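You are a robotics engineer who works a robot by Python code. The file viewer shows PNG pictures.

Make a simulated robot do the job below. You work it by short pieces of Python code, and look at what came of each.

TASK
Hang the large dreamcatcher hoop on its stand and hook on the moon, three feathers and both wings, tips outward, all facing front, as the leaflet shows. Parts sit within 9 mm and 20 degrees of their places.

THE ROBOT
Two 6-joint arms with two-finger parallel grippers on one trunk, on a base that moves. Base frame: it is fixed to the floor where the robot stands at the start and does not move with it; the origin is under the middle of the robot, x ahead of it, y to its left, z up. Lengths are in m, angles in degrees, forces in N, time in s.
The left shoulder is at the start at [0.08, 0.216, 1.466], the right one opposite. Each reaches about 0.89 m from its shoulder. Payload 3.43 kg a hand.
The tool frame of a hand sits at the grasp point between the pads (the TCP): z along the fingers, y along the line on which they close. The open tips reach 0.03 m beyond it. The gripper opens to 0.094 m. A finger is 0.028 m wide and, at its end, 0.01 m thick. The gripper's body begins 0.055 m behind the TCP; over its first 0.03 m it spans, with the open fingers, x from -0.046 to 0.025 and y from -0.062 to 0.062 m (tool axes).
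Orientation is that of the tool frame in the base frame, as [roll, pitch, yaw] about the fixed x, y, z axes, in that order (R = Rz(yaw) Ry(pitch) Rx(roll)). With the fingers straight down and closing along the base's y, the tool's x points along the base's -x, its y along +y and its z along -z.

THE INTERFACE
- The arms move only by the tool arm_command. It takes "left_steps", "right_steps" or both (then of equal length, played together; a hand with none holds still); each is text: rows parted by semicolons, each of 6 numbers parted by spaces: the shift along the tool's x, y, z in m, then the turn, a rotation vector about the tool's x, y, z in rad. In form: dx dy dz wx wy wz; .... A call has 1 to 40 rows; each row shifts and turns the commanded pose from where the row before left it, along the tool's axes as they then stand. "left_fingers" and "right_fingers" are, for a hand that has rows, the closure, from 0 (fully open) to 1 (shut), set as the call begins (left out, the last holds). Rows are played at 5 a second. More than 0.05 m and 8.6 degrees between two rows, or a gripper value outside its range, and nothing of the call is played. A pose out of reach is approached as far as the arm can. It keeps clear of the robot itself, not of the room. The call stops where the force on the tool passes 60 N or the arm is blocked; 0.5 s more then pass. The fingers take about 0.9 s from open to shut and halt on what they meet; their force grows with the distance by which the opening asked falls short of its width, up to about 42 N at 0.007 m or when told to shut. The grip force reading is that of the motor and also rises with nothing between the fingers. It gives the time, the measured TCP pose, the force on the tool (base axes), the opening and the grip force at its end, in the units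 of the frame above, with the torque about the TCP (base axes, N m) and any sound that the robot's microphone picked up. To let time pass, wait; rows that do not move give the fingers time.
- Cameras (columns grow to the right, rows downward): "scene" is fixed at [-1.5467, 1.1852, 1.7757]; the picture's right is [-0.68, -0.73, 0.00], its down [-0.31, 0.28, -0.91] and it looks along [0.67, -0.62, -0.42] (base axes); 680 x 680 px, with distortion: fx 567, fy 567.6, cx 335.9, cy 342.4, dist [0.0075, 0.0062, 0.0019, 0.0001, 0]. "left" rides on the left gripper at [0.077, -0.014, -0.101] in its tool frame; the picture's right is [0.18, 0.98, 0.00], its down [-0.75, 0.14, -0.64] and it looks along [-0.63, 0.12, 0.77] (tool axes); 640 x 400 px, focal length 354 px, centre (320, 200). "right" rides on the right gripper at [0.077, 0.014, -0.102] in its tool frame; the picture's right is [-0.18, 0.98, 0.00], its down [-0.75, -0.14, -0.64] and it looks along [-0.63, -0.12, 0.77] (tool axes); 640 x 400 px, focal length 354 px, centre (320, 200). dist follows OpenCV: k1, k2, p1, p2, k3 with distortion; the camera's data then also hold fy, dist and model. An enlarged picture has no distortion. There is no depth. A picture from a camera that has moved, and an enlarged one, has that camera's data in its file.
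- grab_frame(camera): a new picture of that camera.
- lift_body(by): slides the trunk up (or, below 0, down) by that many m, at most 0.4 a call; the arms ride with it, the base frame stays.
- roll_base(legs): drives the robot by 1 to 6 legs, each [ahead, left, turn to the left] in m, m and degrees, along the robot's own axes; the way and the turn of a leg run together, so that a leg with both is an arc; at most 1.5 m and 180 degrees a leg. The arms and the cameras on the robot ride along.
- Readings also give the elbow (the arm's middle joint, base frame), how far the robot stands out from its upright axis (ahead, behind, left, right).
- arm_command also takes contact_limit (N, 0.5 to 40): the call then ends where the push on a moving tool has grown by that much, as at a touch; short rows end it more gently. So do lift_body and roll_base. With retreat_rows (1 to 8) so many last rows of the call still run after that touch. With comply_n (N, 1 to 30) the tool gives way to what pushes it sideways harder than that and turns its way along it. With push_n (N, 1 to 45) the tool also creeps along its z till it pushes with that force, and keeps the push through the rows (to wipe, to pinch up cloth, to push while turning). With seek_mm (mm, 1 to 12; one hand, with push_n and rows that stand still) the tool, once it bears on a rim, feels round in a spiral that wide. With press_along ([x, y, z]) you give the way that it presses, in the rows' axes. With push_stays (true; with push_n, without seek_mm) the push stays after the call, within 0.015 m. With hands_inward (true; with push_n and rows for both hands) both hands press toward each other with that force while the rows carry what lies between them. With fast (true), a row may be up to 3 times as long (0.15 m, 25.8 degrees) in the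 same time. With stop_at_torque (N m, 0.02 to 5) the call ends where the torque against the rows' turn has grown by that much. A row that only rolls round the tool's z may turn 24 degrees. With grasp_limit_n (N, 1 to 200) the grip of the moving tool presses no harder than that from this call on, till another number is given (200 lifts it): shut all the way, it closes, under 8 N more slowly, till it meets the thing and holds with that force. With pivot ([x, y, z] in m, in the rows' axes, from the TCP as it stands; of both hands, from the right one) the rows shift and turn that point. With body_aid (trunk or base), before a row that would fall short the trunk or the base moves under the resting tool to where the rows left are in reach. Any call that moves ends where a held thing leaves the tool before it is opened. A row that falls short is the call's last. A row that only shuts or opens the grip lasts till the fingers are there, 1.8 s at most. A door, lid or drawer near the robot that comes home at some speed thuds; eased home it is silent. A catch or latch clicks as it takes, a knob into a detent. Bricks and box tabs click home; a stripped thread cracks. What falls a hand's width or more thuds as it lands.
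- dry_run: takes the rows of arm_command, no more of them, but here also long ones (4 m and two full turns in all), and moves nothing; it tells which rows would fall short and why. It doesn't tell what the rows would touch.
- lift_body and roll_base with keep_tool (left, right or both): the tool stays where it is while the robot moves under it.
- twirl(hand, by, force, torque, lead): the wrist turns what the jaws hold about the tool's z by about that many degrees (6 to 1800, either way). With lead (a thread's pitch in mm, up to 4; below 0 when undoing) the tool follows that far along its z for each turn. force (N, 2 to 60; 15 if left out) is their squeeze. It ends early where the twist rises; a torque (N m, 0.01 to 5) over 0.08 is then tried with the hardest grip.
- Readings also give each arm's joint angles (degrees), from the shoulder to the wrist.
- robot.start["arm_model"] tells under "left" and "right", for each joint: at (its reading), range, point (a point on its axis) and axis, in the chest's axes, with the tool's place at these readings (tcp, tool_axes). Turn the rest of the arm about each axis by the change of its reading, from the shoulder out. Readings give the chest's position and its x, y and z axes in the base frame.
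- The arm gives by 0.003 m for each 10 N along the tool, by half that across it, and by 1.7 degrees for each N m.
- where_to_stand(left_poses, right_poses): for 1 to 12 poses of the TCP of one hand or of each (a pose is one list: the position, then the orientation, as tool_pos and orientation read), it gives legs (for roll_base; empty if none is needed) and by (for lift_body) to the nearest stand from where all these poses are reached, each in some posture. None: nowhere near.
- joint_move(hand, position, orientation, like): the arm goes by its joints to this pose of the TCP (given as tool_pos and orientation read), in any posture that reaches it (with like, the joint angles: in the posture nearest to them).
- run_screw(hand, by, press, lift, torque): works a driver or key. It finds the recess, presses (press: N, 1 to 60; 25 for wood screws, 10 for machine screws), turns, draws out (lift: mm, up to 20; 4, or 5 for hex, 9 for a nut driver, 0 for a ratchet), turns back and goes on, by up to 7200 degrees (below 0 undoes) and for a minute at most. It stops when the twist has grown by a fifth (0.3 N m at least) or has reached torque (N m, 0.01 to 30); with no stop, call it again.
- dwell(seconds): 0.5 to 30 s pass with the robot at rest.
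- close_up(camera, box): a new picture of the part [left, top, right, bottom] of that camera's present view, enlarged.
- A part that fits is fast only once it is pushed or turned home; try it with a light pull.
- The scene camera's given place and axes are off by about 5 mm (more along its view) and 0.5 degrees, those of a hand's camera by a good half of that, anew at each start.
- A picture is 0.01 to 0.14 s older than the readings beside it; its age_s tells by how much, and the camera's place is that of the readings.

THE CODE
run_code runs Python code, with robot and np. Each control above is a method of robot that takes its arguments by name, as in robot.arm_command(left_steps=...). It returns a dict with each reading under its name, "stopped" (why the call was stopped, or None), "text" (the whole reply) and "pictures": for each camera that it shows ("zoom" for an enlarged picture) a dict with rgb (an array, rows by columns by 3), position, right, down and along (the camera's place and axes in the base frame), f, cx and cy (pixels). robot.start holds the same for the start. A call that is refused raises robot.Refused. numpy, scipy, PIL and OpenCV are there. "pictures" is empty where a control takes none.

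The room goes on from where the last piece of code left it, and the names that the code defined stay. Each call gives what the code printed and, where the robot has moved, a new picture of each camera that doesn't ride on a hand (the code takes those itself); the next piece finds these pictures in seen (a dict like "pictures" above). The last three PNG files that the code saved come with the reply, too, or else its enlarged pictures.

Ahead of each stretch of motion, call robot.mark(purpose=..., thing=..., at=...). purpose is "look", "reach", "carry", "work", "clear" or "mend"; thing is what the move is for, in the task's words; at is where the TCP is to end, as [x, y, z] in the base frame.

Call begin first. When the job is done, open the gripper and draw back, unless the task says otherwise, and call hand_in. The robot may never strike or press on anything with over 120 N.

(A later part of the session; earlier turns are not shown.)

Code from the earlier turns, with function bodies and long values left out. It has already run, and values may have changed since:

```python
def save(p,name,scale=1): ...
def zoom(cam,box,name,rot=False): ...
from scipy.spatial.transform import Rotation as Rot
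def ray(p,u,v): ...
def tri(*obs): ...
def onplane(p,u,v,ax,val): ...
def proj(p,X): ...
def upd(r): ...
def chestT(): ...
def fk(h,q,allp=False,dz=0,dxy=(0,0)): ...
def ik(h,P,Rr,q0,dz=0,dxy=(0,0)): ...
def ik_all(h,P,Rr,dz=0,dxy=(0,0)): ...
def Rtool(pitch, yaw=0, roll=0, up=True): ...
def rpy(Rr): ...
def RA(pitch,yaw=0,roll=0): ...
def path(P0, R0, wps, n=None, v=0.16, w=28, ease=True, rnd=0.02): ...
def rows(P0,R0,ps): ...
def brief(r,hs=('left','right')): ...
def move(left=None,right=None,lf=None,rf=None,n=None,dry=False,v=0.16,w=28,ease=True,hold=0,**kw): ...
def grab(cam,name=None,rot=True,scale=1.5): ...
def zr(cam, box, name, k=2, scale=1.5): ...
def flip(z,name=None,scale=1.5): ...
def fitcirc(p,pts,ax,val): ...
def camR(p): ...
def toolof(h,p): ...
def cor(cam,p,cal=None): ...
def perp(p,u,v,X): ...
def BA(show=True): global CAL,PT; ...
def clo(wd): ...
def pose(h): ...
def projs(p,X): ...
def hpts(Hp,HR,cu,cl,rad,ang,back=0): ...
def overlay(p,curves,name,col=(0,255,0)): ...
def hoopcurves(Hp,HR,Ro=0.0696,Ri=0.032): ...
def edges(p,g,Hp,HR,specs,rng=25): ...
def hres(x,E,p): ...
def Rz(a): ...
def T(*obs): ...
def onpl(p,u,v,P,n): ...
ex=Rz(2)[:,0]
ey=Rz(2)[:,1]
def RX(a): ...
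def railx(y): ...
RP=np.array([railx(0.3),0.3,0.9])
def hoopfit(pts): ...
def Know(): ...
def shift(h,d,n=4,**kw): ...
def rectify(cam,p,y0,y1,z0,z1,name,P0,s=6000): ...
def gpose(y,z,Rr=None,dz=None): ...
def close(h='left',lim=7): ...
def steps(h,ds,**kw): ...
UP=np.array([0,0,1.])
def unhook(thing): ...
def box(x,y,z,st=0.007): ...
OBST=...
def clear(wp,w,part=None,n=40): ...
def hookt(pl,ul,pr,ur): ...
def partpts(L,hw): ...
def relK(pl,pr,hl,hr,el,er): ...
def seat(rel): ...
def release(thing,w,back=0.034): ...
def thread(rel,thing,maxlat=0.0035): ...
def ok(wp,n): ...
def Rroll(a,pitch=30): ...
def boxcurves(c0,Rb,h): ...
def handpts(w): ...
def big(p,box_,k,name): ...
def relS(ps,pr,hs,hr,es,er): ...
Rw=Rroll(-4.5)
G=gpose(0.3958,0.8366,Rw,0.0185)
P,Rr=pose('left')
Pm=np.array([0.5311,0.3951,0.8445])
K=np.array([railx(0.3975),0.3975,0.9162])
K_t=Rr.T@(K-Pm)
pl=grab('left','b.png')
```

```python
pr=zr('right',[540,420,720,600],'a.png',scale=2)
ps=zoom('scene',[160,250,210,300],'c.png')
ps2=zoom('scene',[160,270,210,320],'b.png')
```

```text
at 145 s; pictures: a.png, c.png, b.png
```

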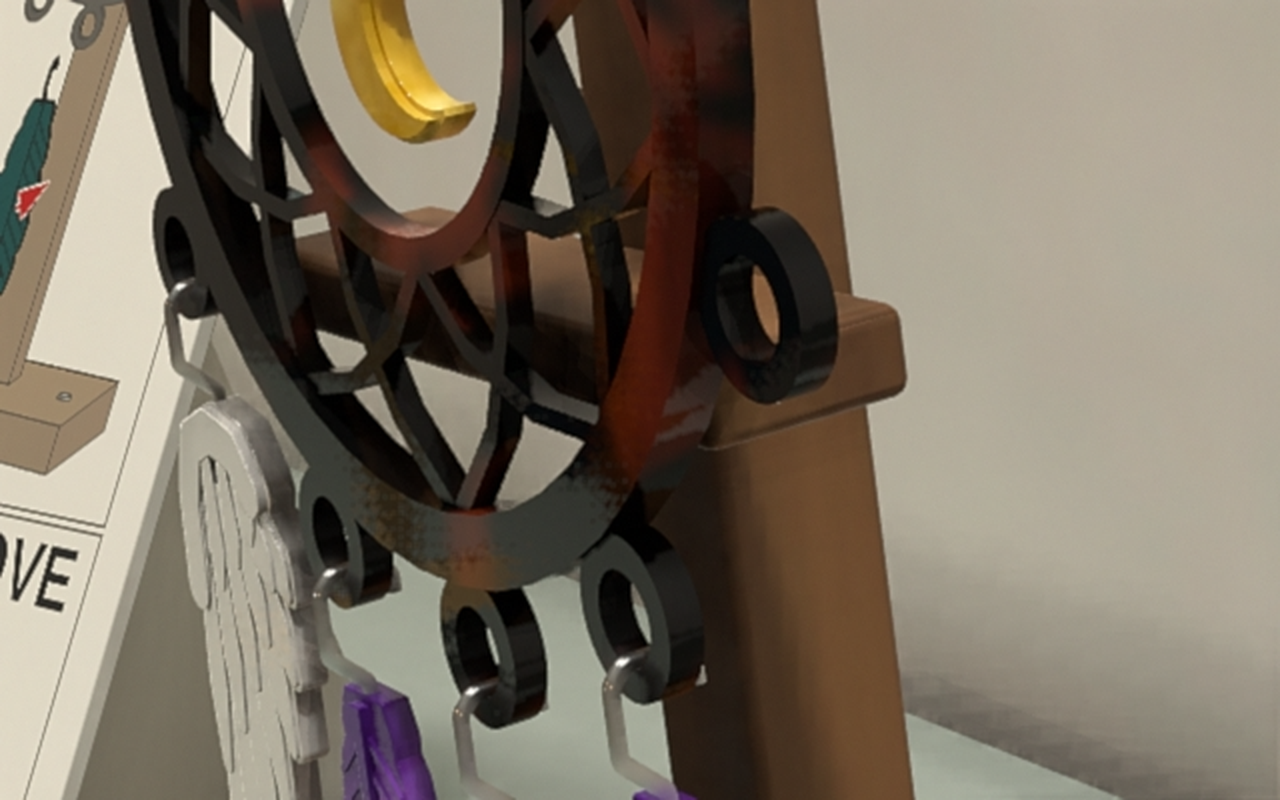

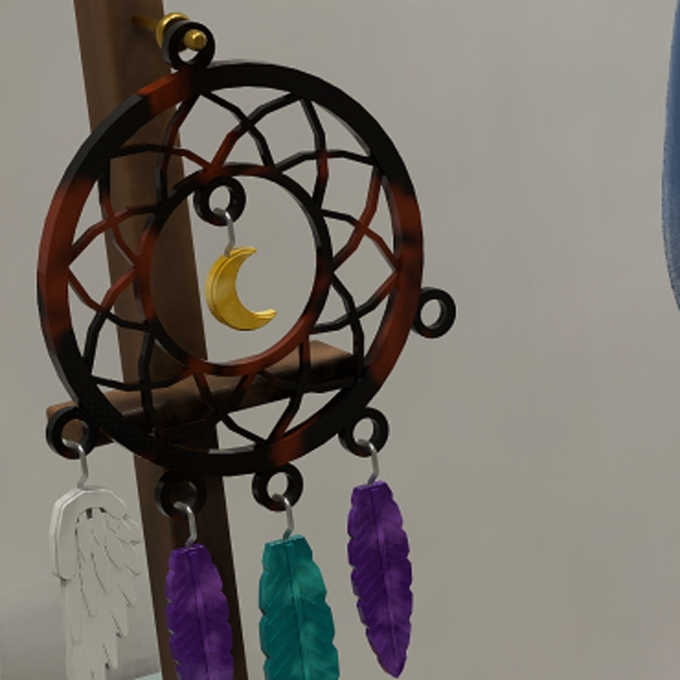

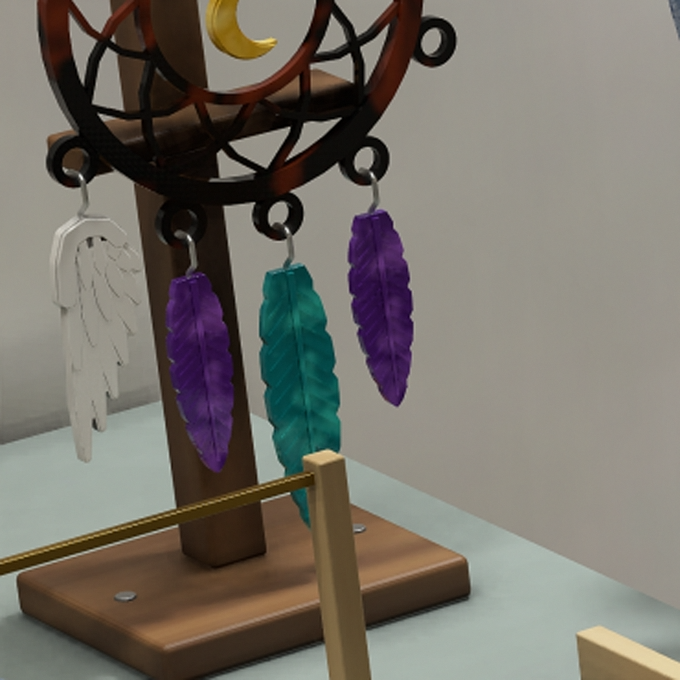

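```python
ER=T(('scene',ps,434.5,313),('right',pr,747,314));print(ER)
print('R2',T(('scene',ps,365,432),('right',pr,619,614)),'C',T(('scene',ps,279,487),('right',pr,476,655)),'L',T(('scene',ps,73,432),('right',pr,179,252)))
print('R2 feather top',T(('scene',ps,369,484),('right',pr,665,797)))
```

```text
(array([ 0.7534, -0.0335,  0.9742]), [0.0006, 0.0006])
R2 (array([ 0.7525, -0.002 ,  0.9396]), [0.0009, 0.0009]) C (array([0.7517, 0.032 , 0.9279]), [0.0006, 0.0006]) L (array([0.75  , 0.1031, 0.9642]), [0.0005, 0.0005])
R2 feather top (array([ 0.7547, -0.0023,  0.9204]), [0.0008, 0.0008])
at 145 s; pictures: none, as the robot has not moved
```

```python
E=ER[0];Rt=Rroll(-8.6)
Kp=E-ex*0.017+UP*0.0013;Pp=Kp-Rt@K_t;print(Pp)
wp=[(np.array([0.489,0.365,0.885]),Rw),(np.array([0.487,0.26,0.945]),Rw),(np.array([0.505,0.075,0.95]),Rw),(np.array([0.59,-0.012,0.937]),Rt),(Pp-ex*0.05+UP*0.012,Rt),(Pp,Rt)]
OBST['orange']=((0.544,0.553),(0.335,0.360),(0.83,0.919))
clear(wp,0.0235,partpts(0.098,0.019))
ok(wp,32)
```

```text
[ 0.7214 -0.0413  0.9041]
('fing', 'rail') (np.float64(0.0), [0.512, 0.393, 0.854])
('fing', 'orange') (np.float64(0.008), [0.506, 0.388, 0.86])
('part', 'rail') (np.float64(0.0059), [0.512, 0.393, 0.854])
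('fing', 'hoop') (np.float64(0.0144), [0.721, -0.041, 0.904])
('part', 'hoop') (np.float64(0.0074), [0.721, -0.041, 0.904])
every row is in reach
at 145 s; pictures: scene
```

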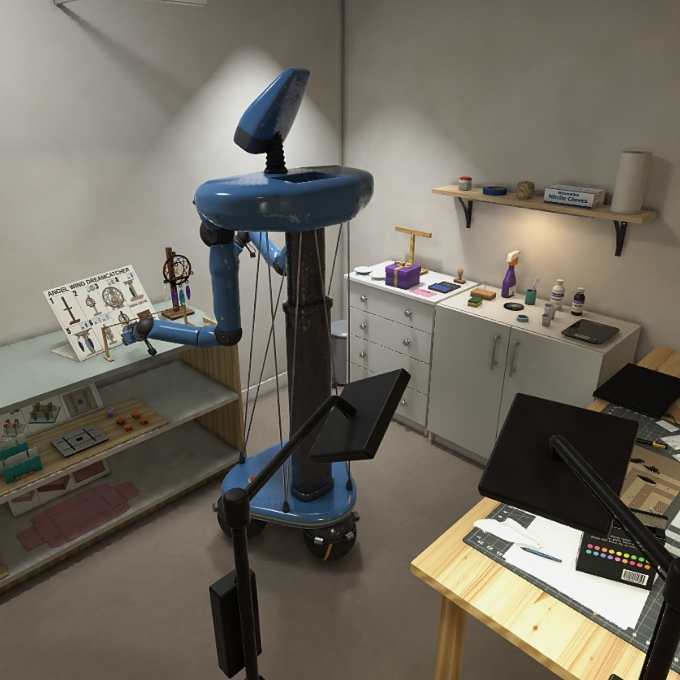

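```python
wp[0]=(np.array([0.489,0.378,0.878]),Rw)
clear(wp,0.0235,partpts(0.098,0.019))
if ok(wp,32):
    robot.mark(purpose="carry",thing="right wing",at=Pp.tolist())
    r=move(left=wp,n=32)
    pr=zr('right',[560,440,740,620],'a.png',scale=2)
    ps=zoom('scene',[172,255,212,295],'c.png')
    pl=grab('left','b.png')
    print(pose('left'))
```

```text
('fing', 'rail') (np.float64(0.0), [0.512, 0.394, 0.854])
('fing', 'orange') (np.float64(0.0107), [0.504, 0.39, 0.86])
('part', 'rail') (np.float64(0.0061), [0.512, 0.394, 0.854])
('fing', 'hoop') (np.float64(0.0144), [0.721, -0.041, 0.904])
('part', 'hoop') (np.float64(0.0074), [0.721, -0.041, 0.904])
every row is in reach
t 151.9 stopped None
left [0.7201, -0.0389, 0.9025] [-163.0, 58.9, -163.1] F [-0.4, -0.5, 0.1] w 0.0233 g 5.1 q [-28.1, 28.3, 0.0, 64.6, -34.8, -40.5, 51.0]
(array([ 0.7216, -0.04  ,  0.9033]), array([[-0.495 , -0.0377,  0.8681],
       [-0.1495,  0.9879, -0.0423],
       [-0.856 , -0.1507, -0.4946]]))
at 152 s; pictures: scene, a.png, c.png, b.png
```

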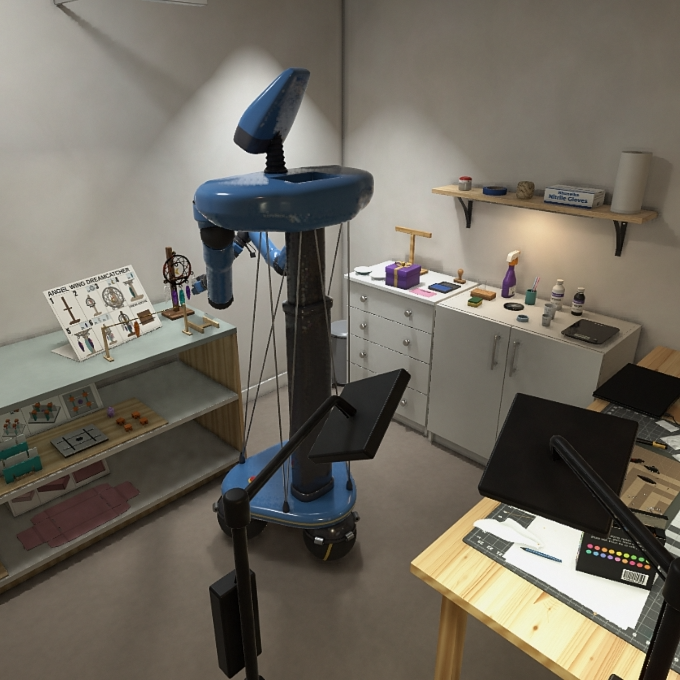

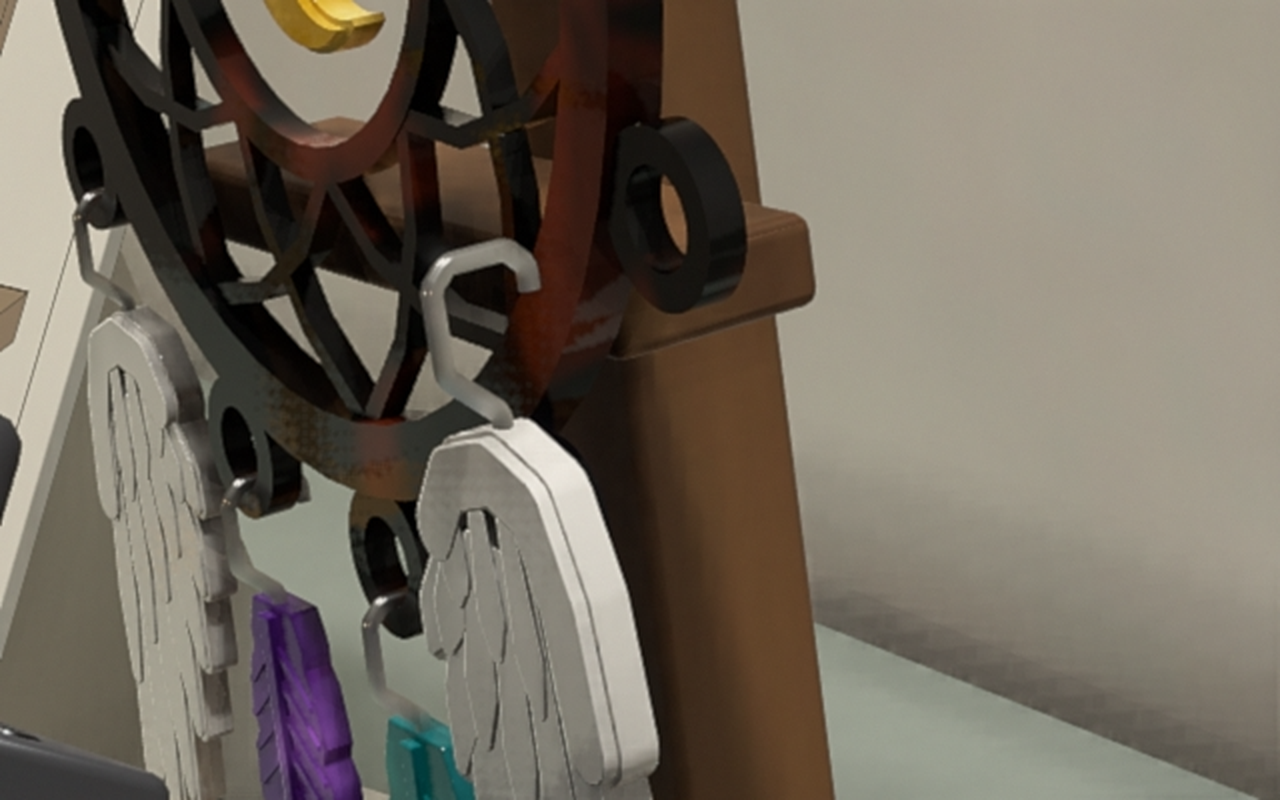

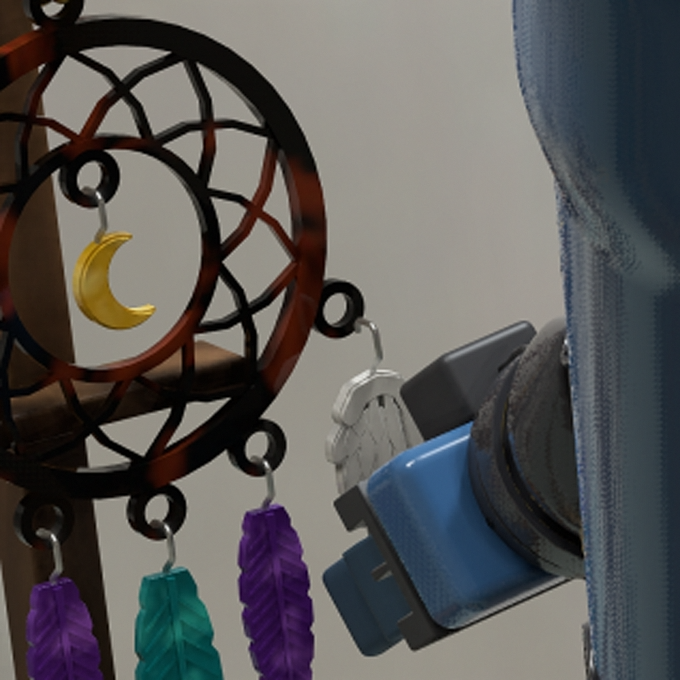

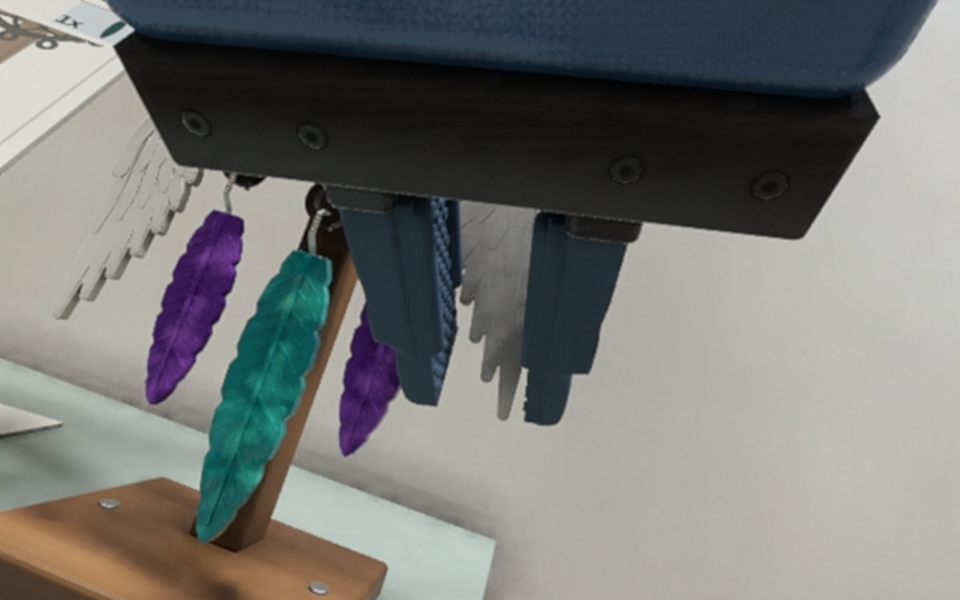

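```python
ps=zoom('scene',[186,268,198,280],'c.png')
big(ps,(300,250,460,410),5,'d.png')
```

```text
at 152 s; pictures: c.png, d.png
```

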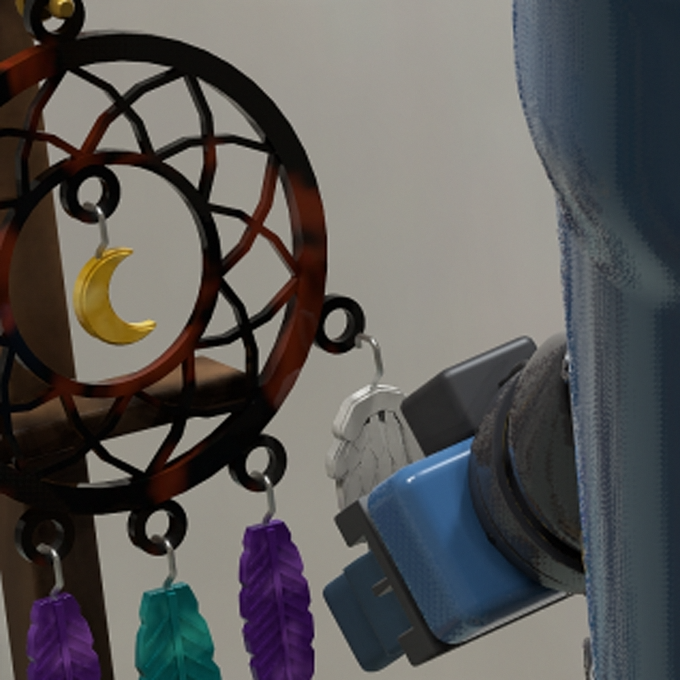

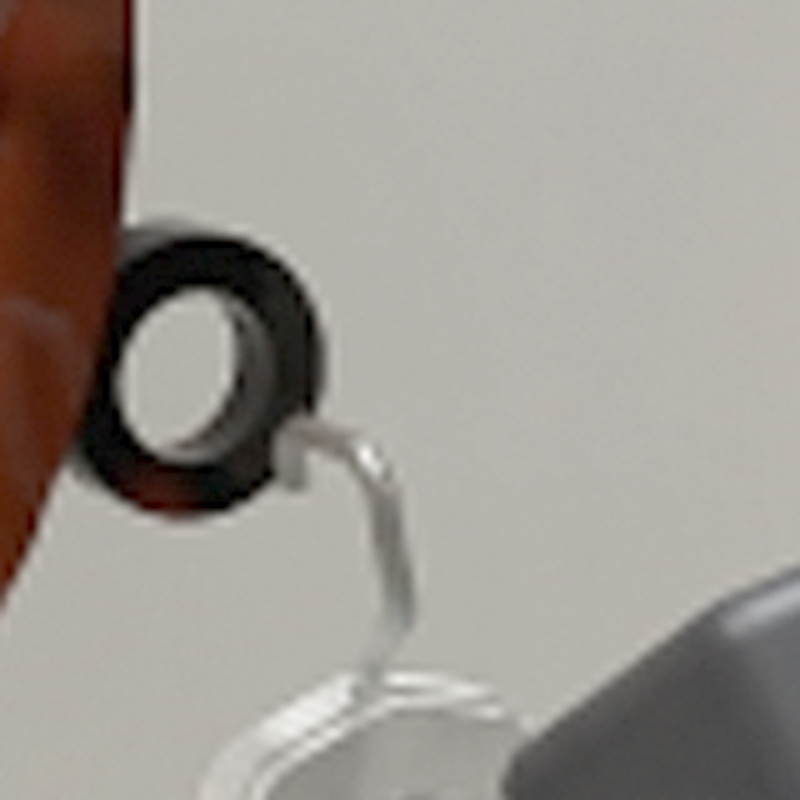

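```python
rel=relS(ps,pr,(371.4,339),(449,264),(339.4,325.2),(657,218))
P,Rr=pose('left');Kk=P+Rr@K_t;print(Kk,(Kk-E)@ex,(Kk-E)@ey,(Kk-E)[2])
# back corner of the top wire
print(T(('scene',ps,361,335.5),('right',pr,503,249)))
```

```text
hook (array([ 0.7334, -0.0324,  0.9748]), [0.0008, 0.0008]) eye (array([ 0.7536, -0.0334,  0.9742]), [0.001, 0.001]) K rel (along,left,up) mm [-17.2   1.7   0.6]
[ 0.7366 -0.0327  0.9747] -0.016836499841257332 0.001339323824178213 0.0004765698144474362
(array([ 0.7388, -0.0321,  0.9747]), [0.0009, 0.0009])
at 152 s; pictures: none, as the robot has not moved
```

```python
r=thread(np.array(ex*-0.0171+ey*0.0015+UP*0.0006),"right wing")
pr=zr('right',[600,440,740,580],'a.png',scale=2)
ps=zoom('scene',[186,268,198,280],'c.png')
big(ps,(280,250,440,410),5,'d.png')
P,Rr=pose('left');Kk=P+Rr@K_t;print(Kk,(Kk-E)@ex,(Kk-E)@ey,(Kk-E)[2])
```

```text
[ 0.0199 -0.0008  0.0006] [ 0.0001 -0.0015  0.0006]
t 154.0 stopped None
left [0.74, -0.0407, 0.9042] [-163.2, 58.9, -163.3] F [0.8, -0.5, -0.8] w 0.0233 g 5.2 q [-27.2, 32.1, 0.0, 58.4, -35.6, -38.1, 52.0]
[ 0.7562 -0.0355  0.9771] 0.0027020491503189237 -0.0020905459619364546 0.0028470397570746764
at 154 s; pictures: scene, a.png, c.png, d.png
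```

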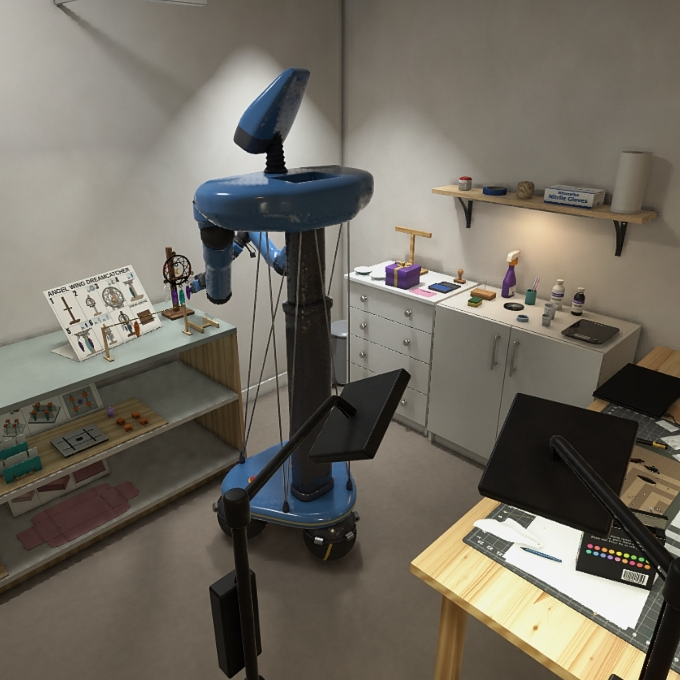

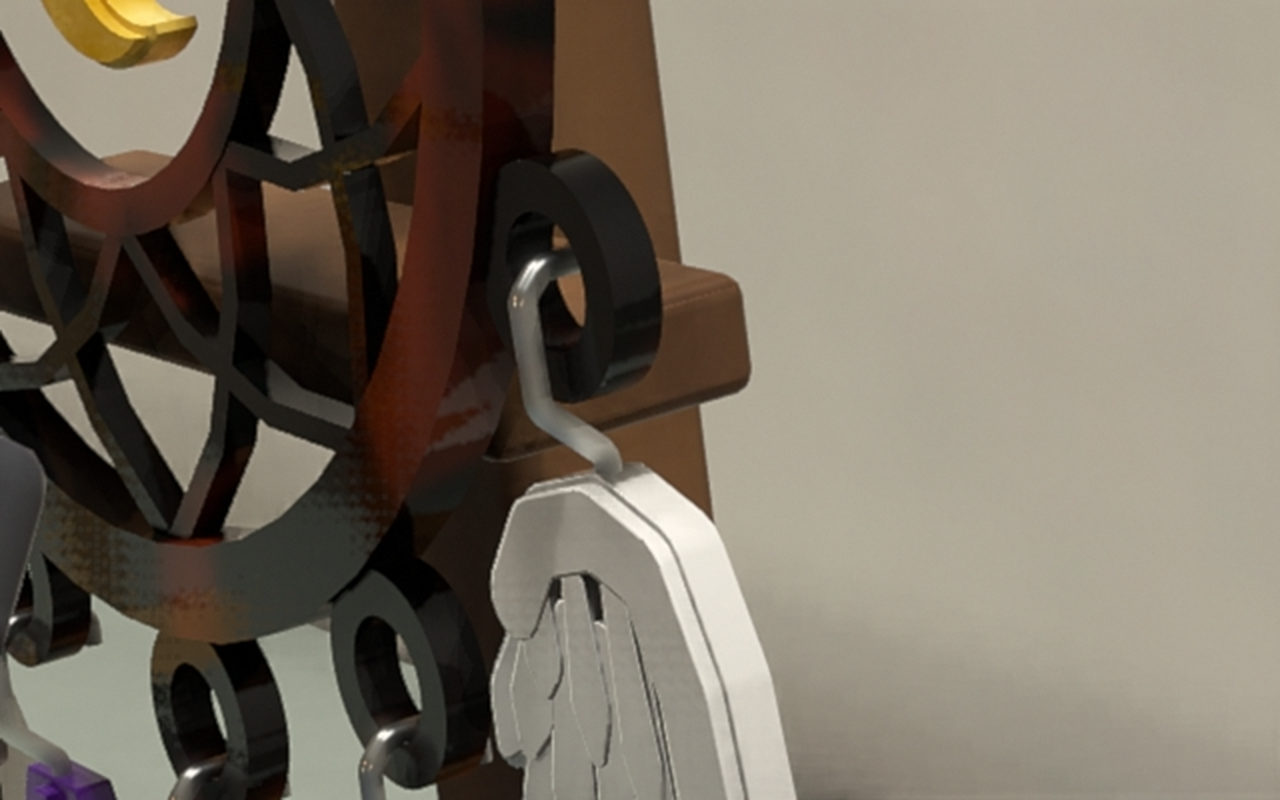

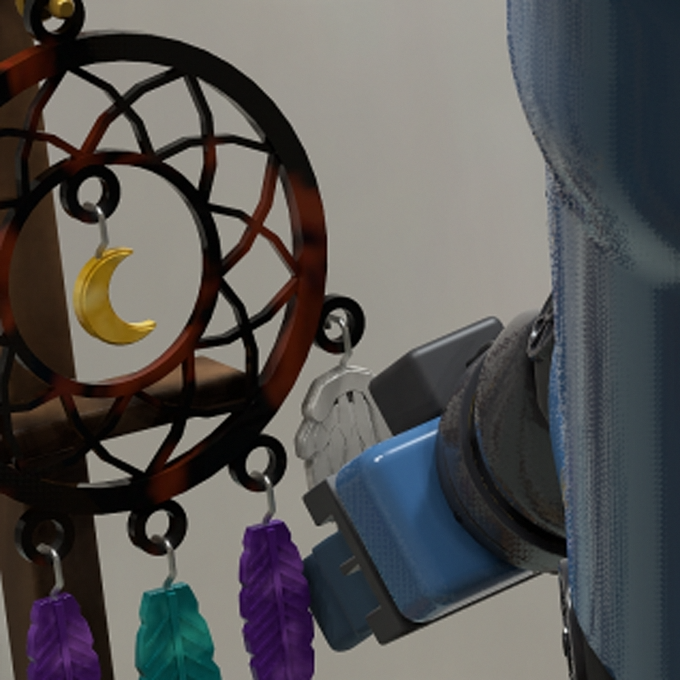

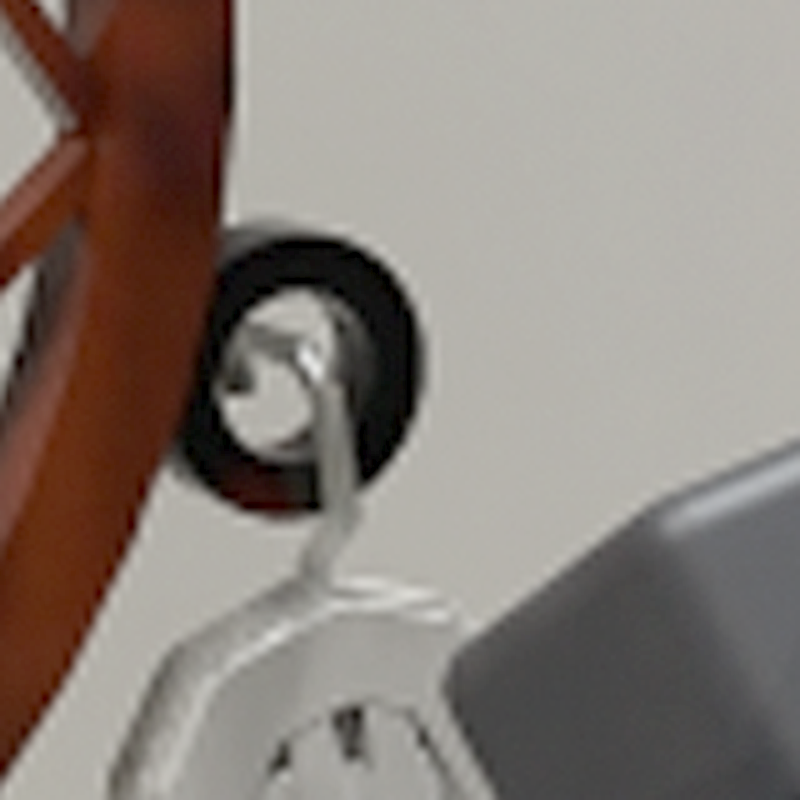

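```python
rel=relS(ps,pr,(340,319),(538,270),(339.4,325.2),(546,279))
pl=grab('left','b.png')
rectify('left',pl,-0.08,0.03,0.85,0.94,'a.png',np.array([0.7547,-0.0023,0.92]),7000)
print(pose('left'))
```

```text
hook (array([ 0.7531, -0.0336,  0.9757]), [0.0005, 0.0005]) eye (array([ 0.7536, -0.0334,  0.9743]), [0.001, 0.001]) K rel (along,left,up) mm [ 2.5 -0.3  1.4]
(array([ 0.7413, -0.0427,  0.9056]), array([[-0.4942, -0.0357,  0.8686],
       [-0.1487,  0.9879, -0.0439],
       [-0.8565, -0.1508, -0.4935]]))
at 154 s; pictures: b.png, a.png
```

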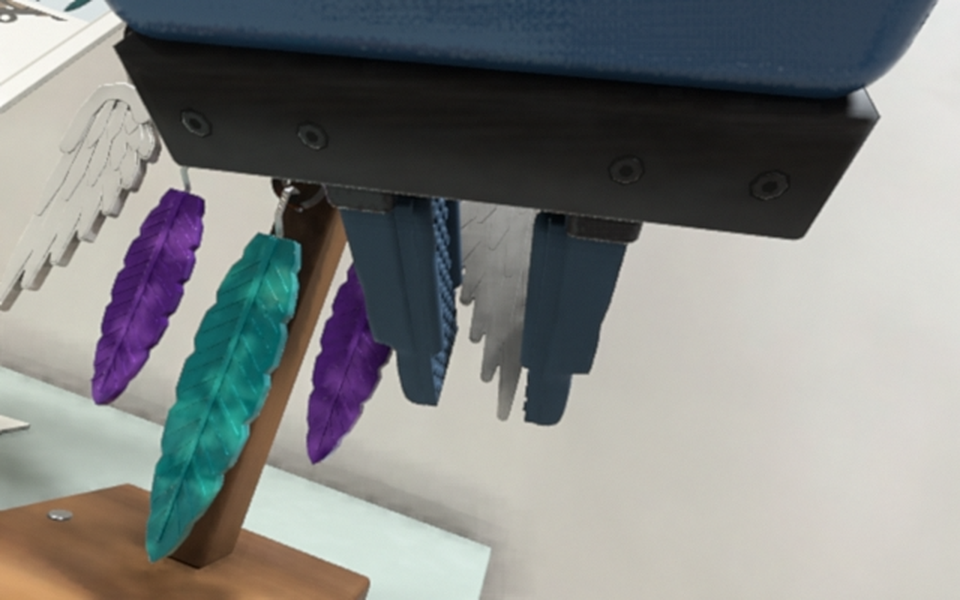

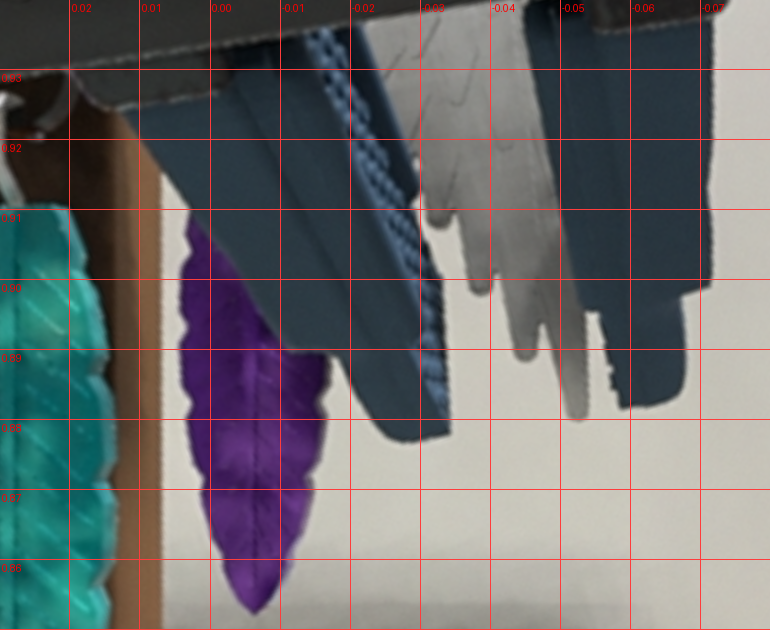

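```python
P,Rr=pose('left');K0=P+Rr@K_t
K1=K0-UP*0.0052+ey*0.0003
K2=K1+ey*0.0070-UP*0.0041-ex*0.0002
R2_=Rot.from_rotvec(ex*np.radians(2.5)).as_matrix()@Rr
wp=[(K1-Rr@K_t,Rr),(K2-R2_@K_t,R2_)]
robot.mark(purpose="carry",thing="right wing",at=wp[-1][0].tolist())
r=move(left=wp,n=8,contact_limit=2)
pr=zr('right',[580,440,740,600],'a.png',scale=2)
ps=zoom('scene',[182,268,194,280],'c.png')
pl=grab('left')
rectify('left',pl,-0.07,0.04,0.85,0.94,'b.png',np.array([0.7547,-0.0023,0.92]),7000)
print(pose('left'))
```

```text
t 155.9 stopped None
left [0.7414, -0.0287, 0.8942] [-167.5, 59.3, -166.9] F [0.3, 0.4, -0.5] w 0.0233 g 5.3 q [-26.5, 31.7, 0.0, 57.6, -36.9, -37.6, 51.1]
(array([ 0.7406, -0.03  ,  0.8935]), array([[-0.4974, -0.0393,  0.8666],
       [-0.1168,  0.9929, -0.022 ],
       [-0.8596, -0.1121, -0.4985]]))
at 156 s; pictures: scene, a.png, c.png, b.png
```

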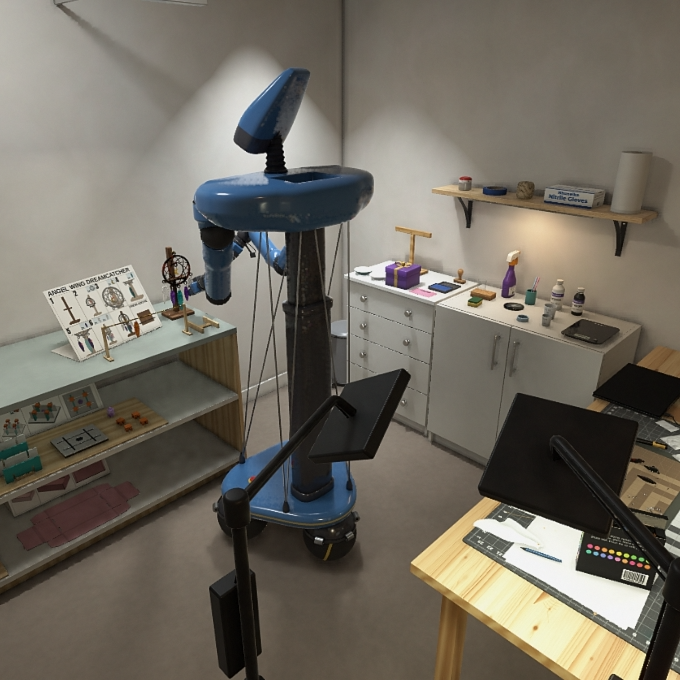

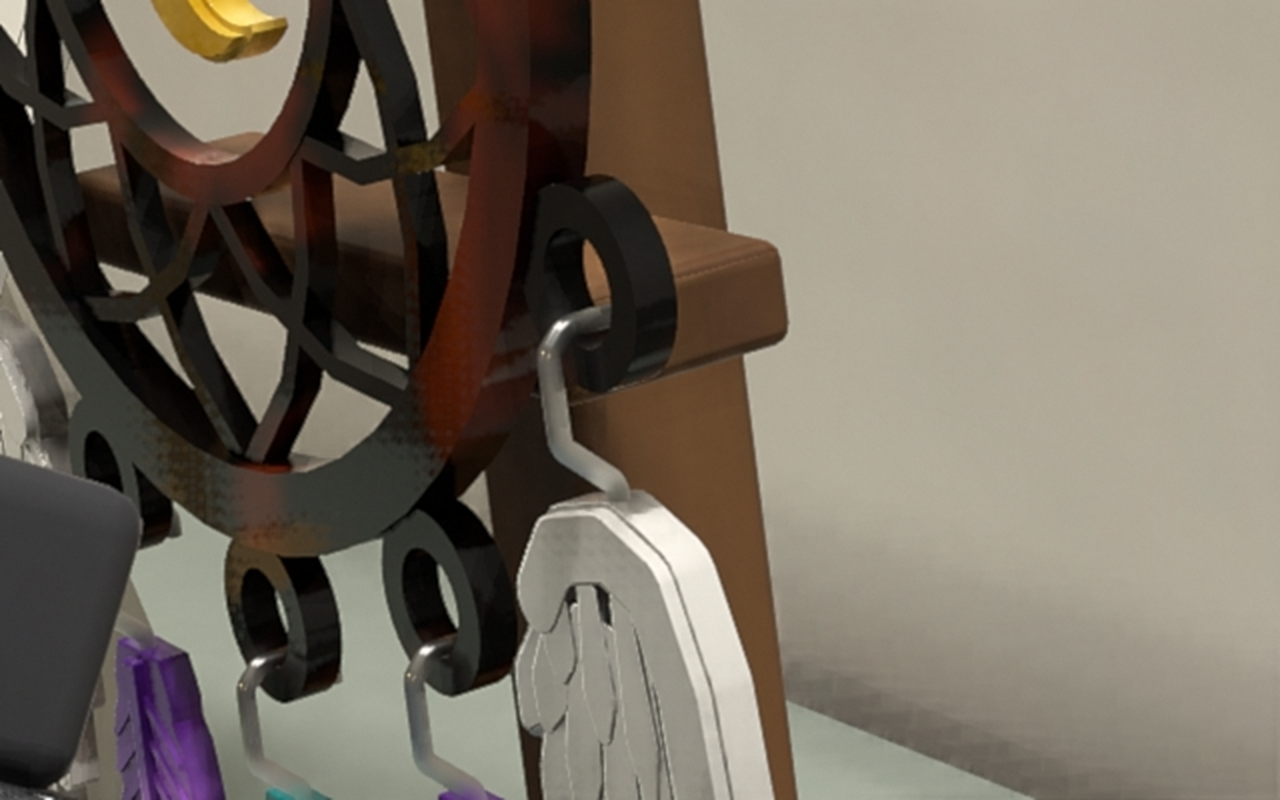

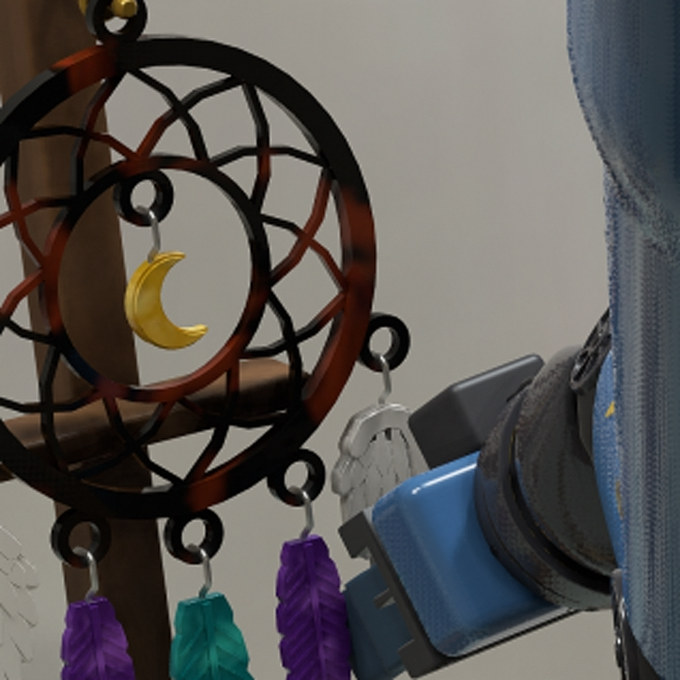

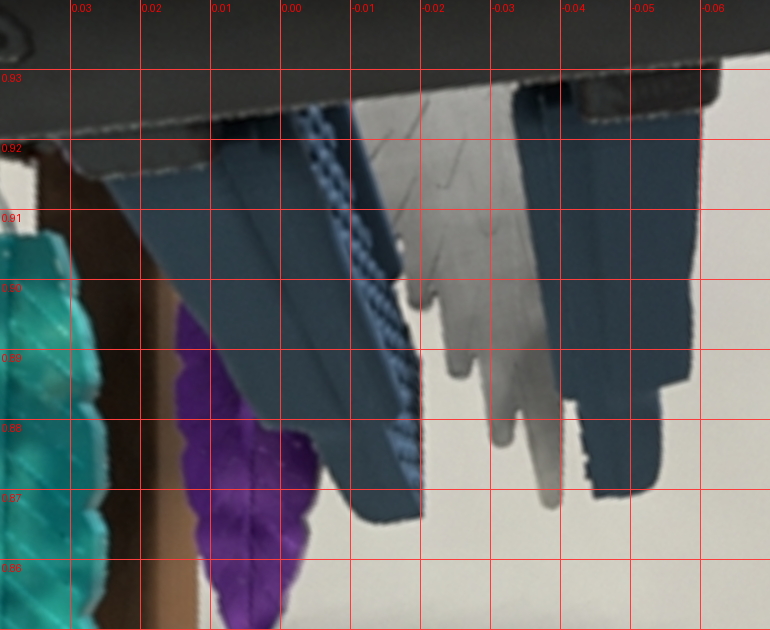

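```python
P,Rr=pose('left');e=P-Rr[:,2]*0.034
robot.mark(purpose="clear",thing="right wing",at=e.tolist())
r=upd(robot.arm_command(left_steps='0 0 0 0 0 0',left_fingers=clo(0.029)));brief(r,('left',))
pr=zr('right',[560,460,760,720],'a.png',scale=2)
ps=zoom('scene',[178,272,198,292],'c.png')
pl=grab('left')
rectify('left',pl,-0.07,0.04,0.85,0.94,'b.png',np.array([0.7547,-0.0023,0.92]),7000)
```

```text
t 156.5 stopped None
left [0.74, -0.0291, 0.8957] [-167.5, 59.3, -166.9] F [-0.3, -0.2, -0.7] w 0.0296 g 0.1 q [-26.5, 31.7, 0.0, 57.7, -36.8, -37.7, 51.0]
at 158 s; pictures: scene, a.png, c.png, b.png
```

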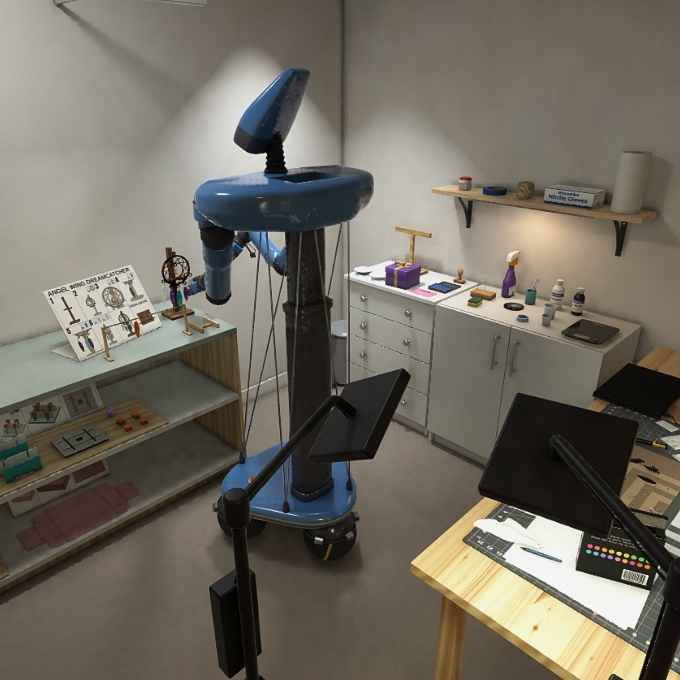

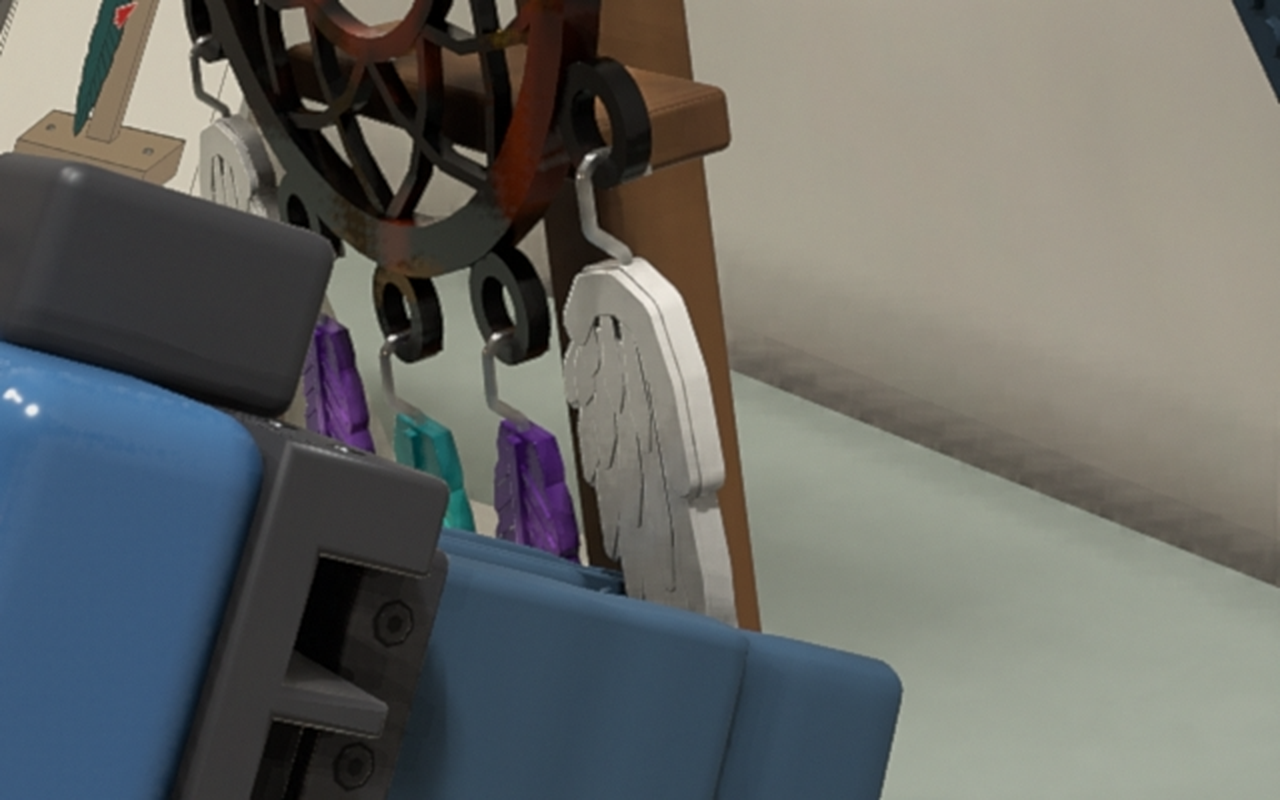

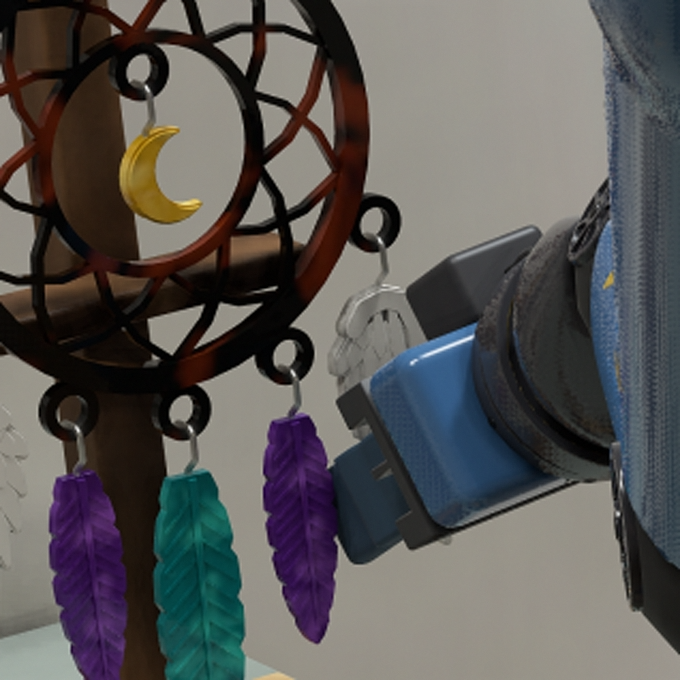

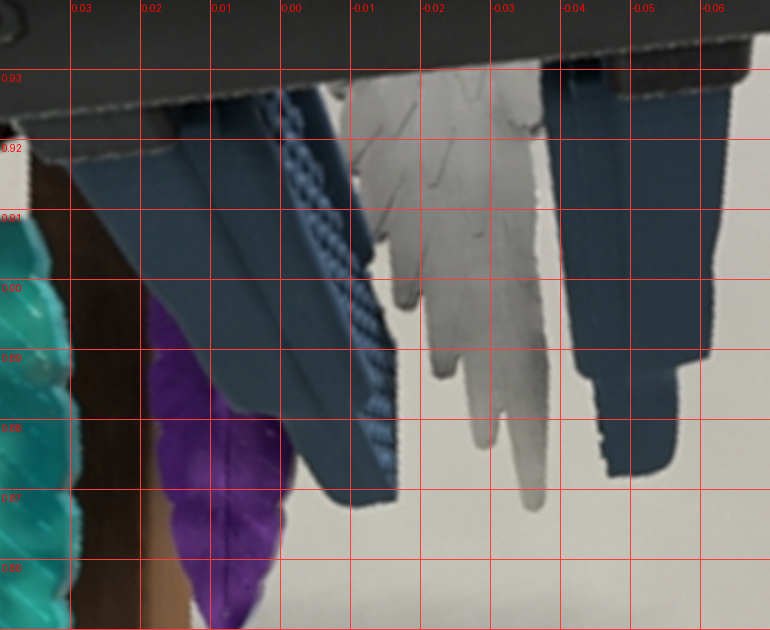

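```python
P,Rr=pose('left');e=P-Rr[:,2]*0.036+Rr[:,1]*0.0012
robot.mark(purpose="clear",thing="right wing",at=e.tolist())
r=move(left=[(P-Rr[:,2]*0.002+Rr[:,1]*0.0009,Rr),(e,Rr)],n=8,contact_limit=2)
pr=zr('right',[460,430,860,760],'a.png',scale=2)
ps=zoom('scene',[158,255,208,305],'c.png')
pl=grab('left','b.png')
```

```text
t 160.1 stopped None
left [0.7089, -0.0274, 0.9119] [-167.5, 59.3, -167.0] F [0.3, 0.6, 0.2] w 0.0296 g 0.2 q [-27.9, 25.5, 0.0, 71.0, -33.5, -44.3, 46.6]
at 160 s; pictures: scene, a.png, c.png, b.png
```

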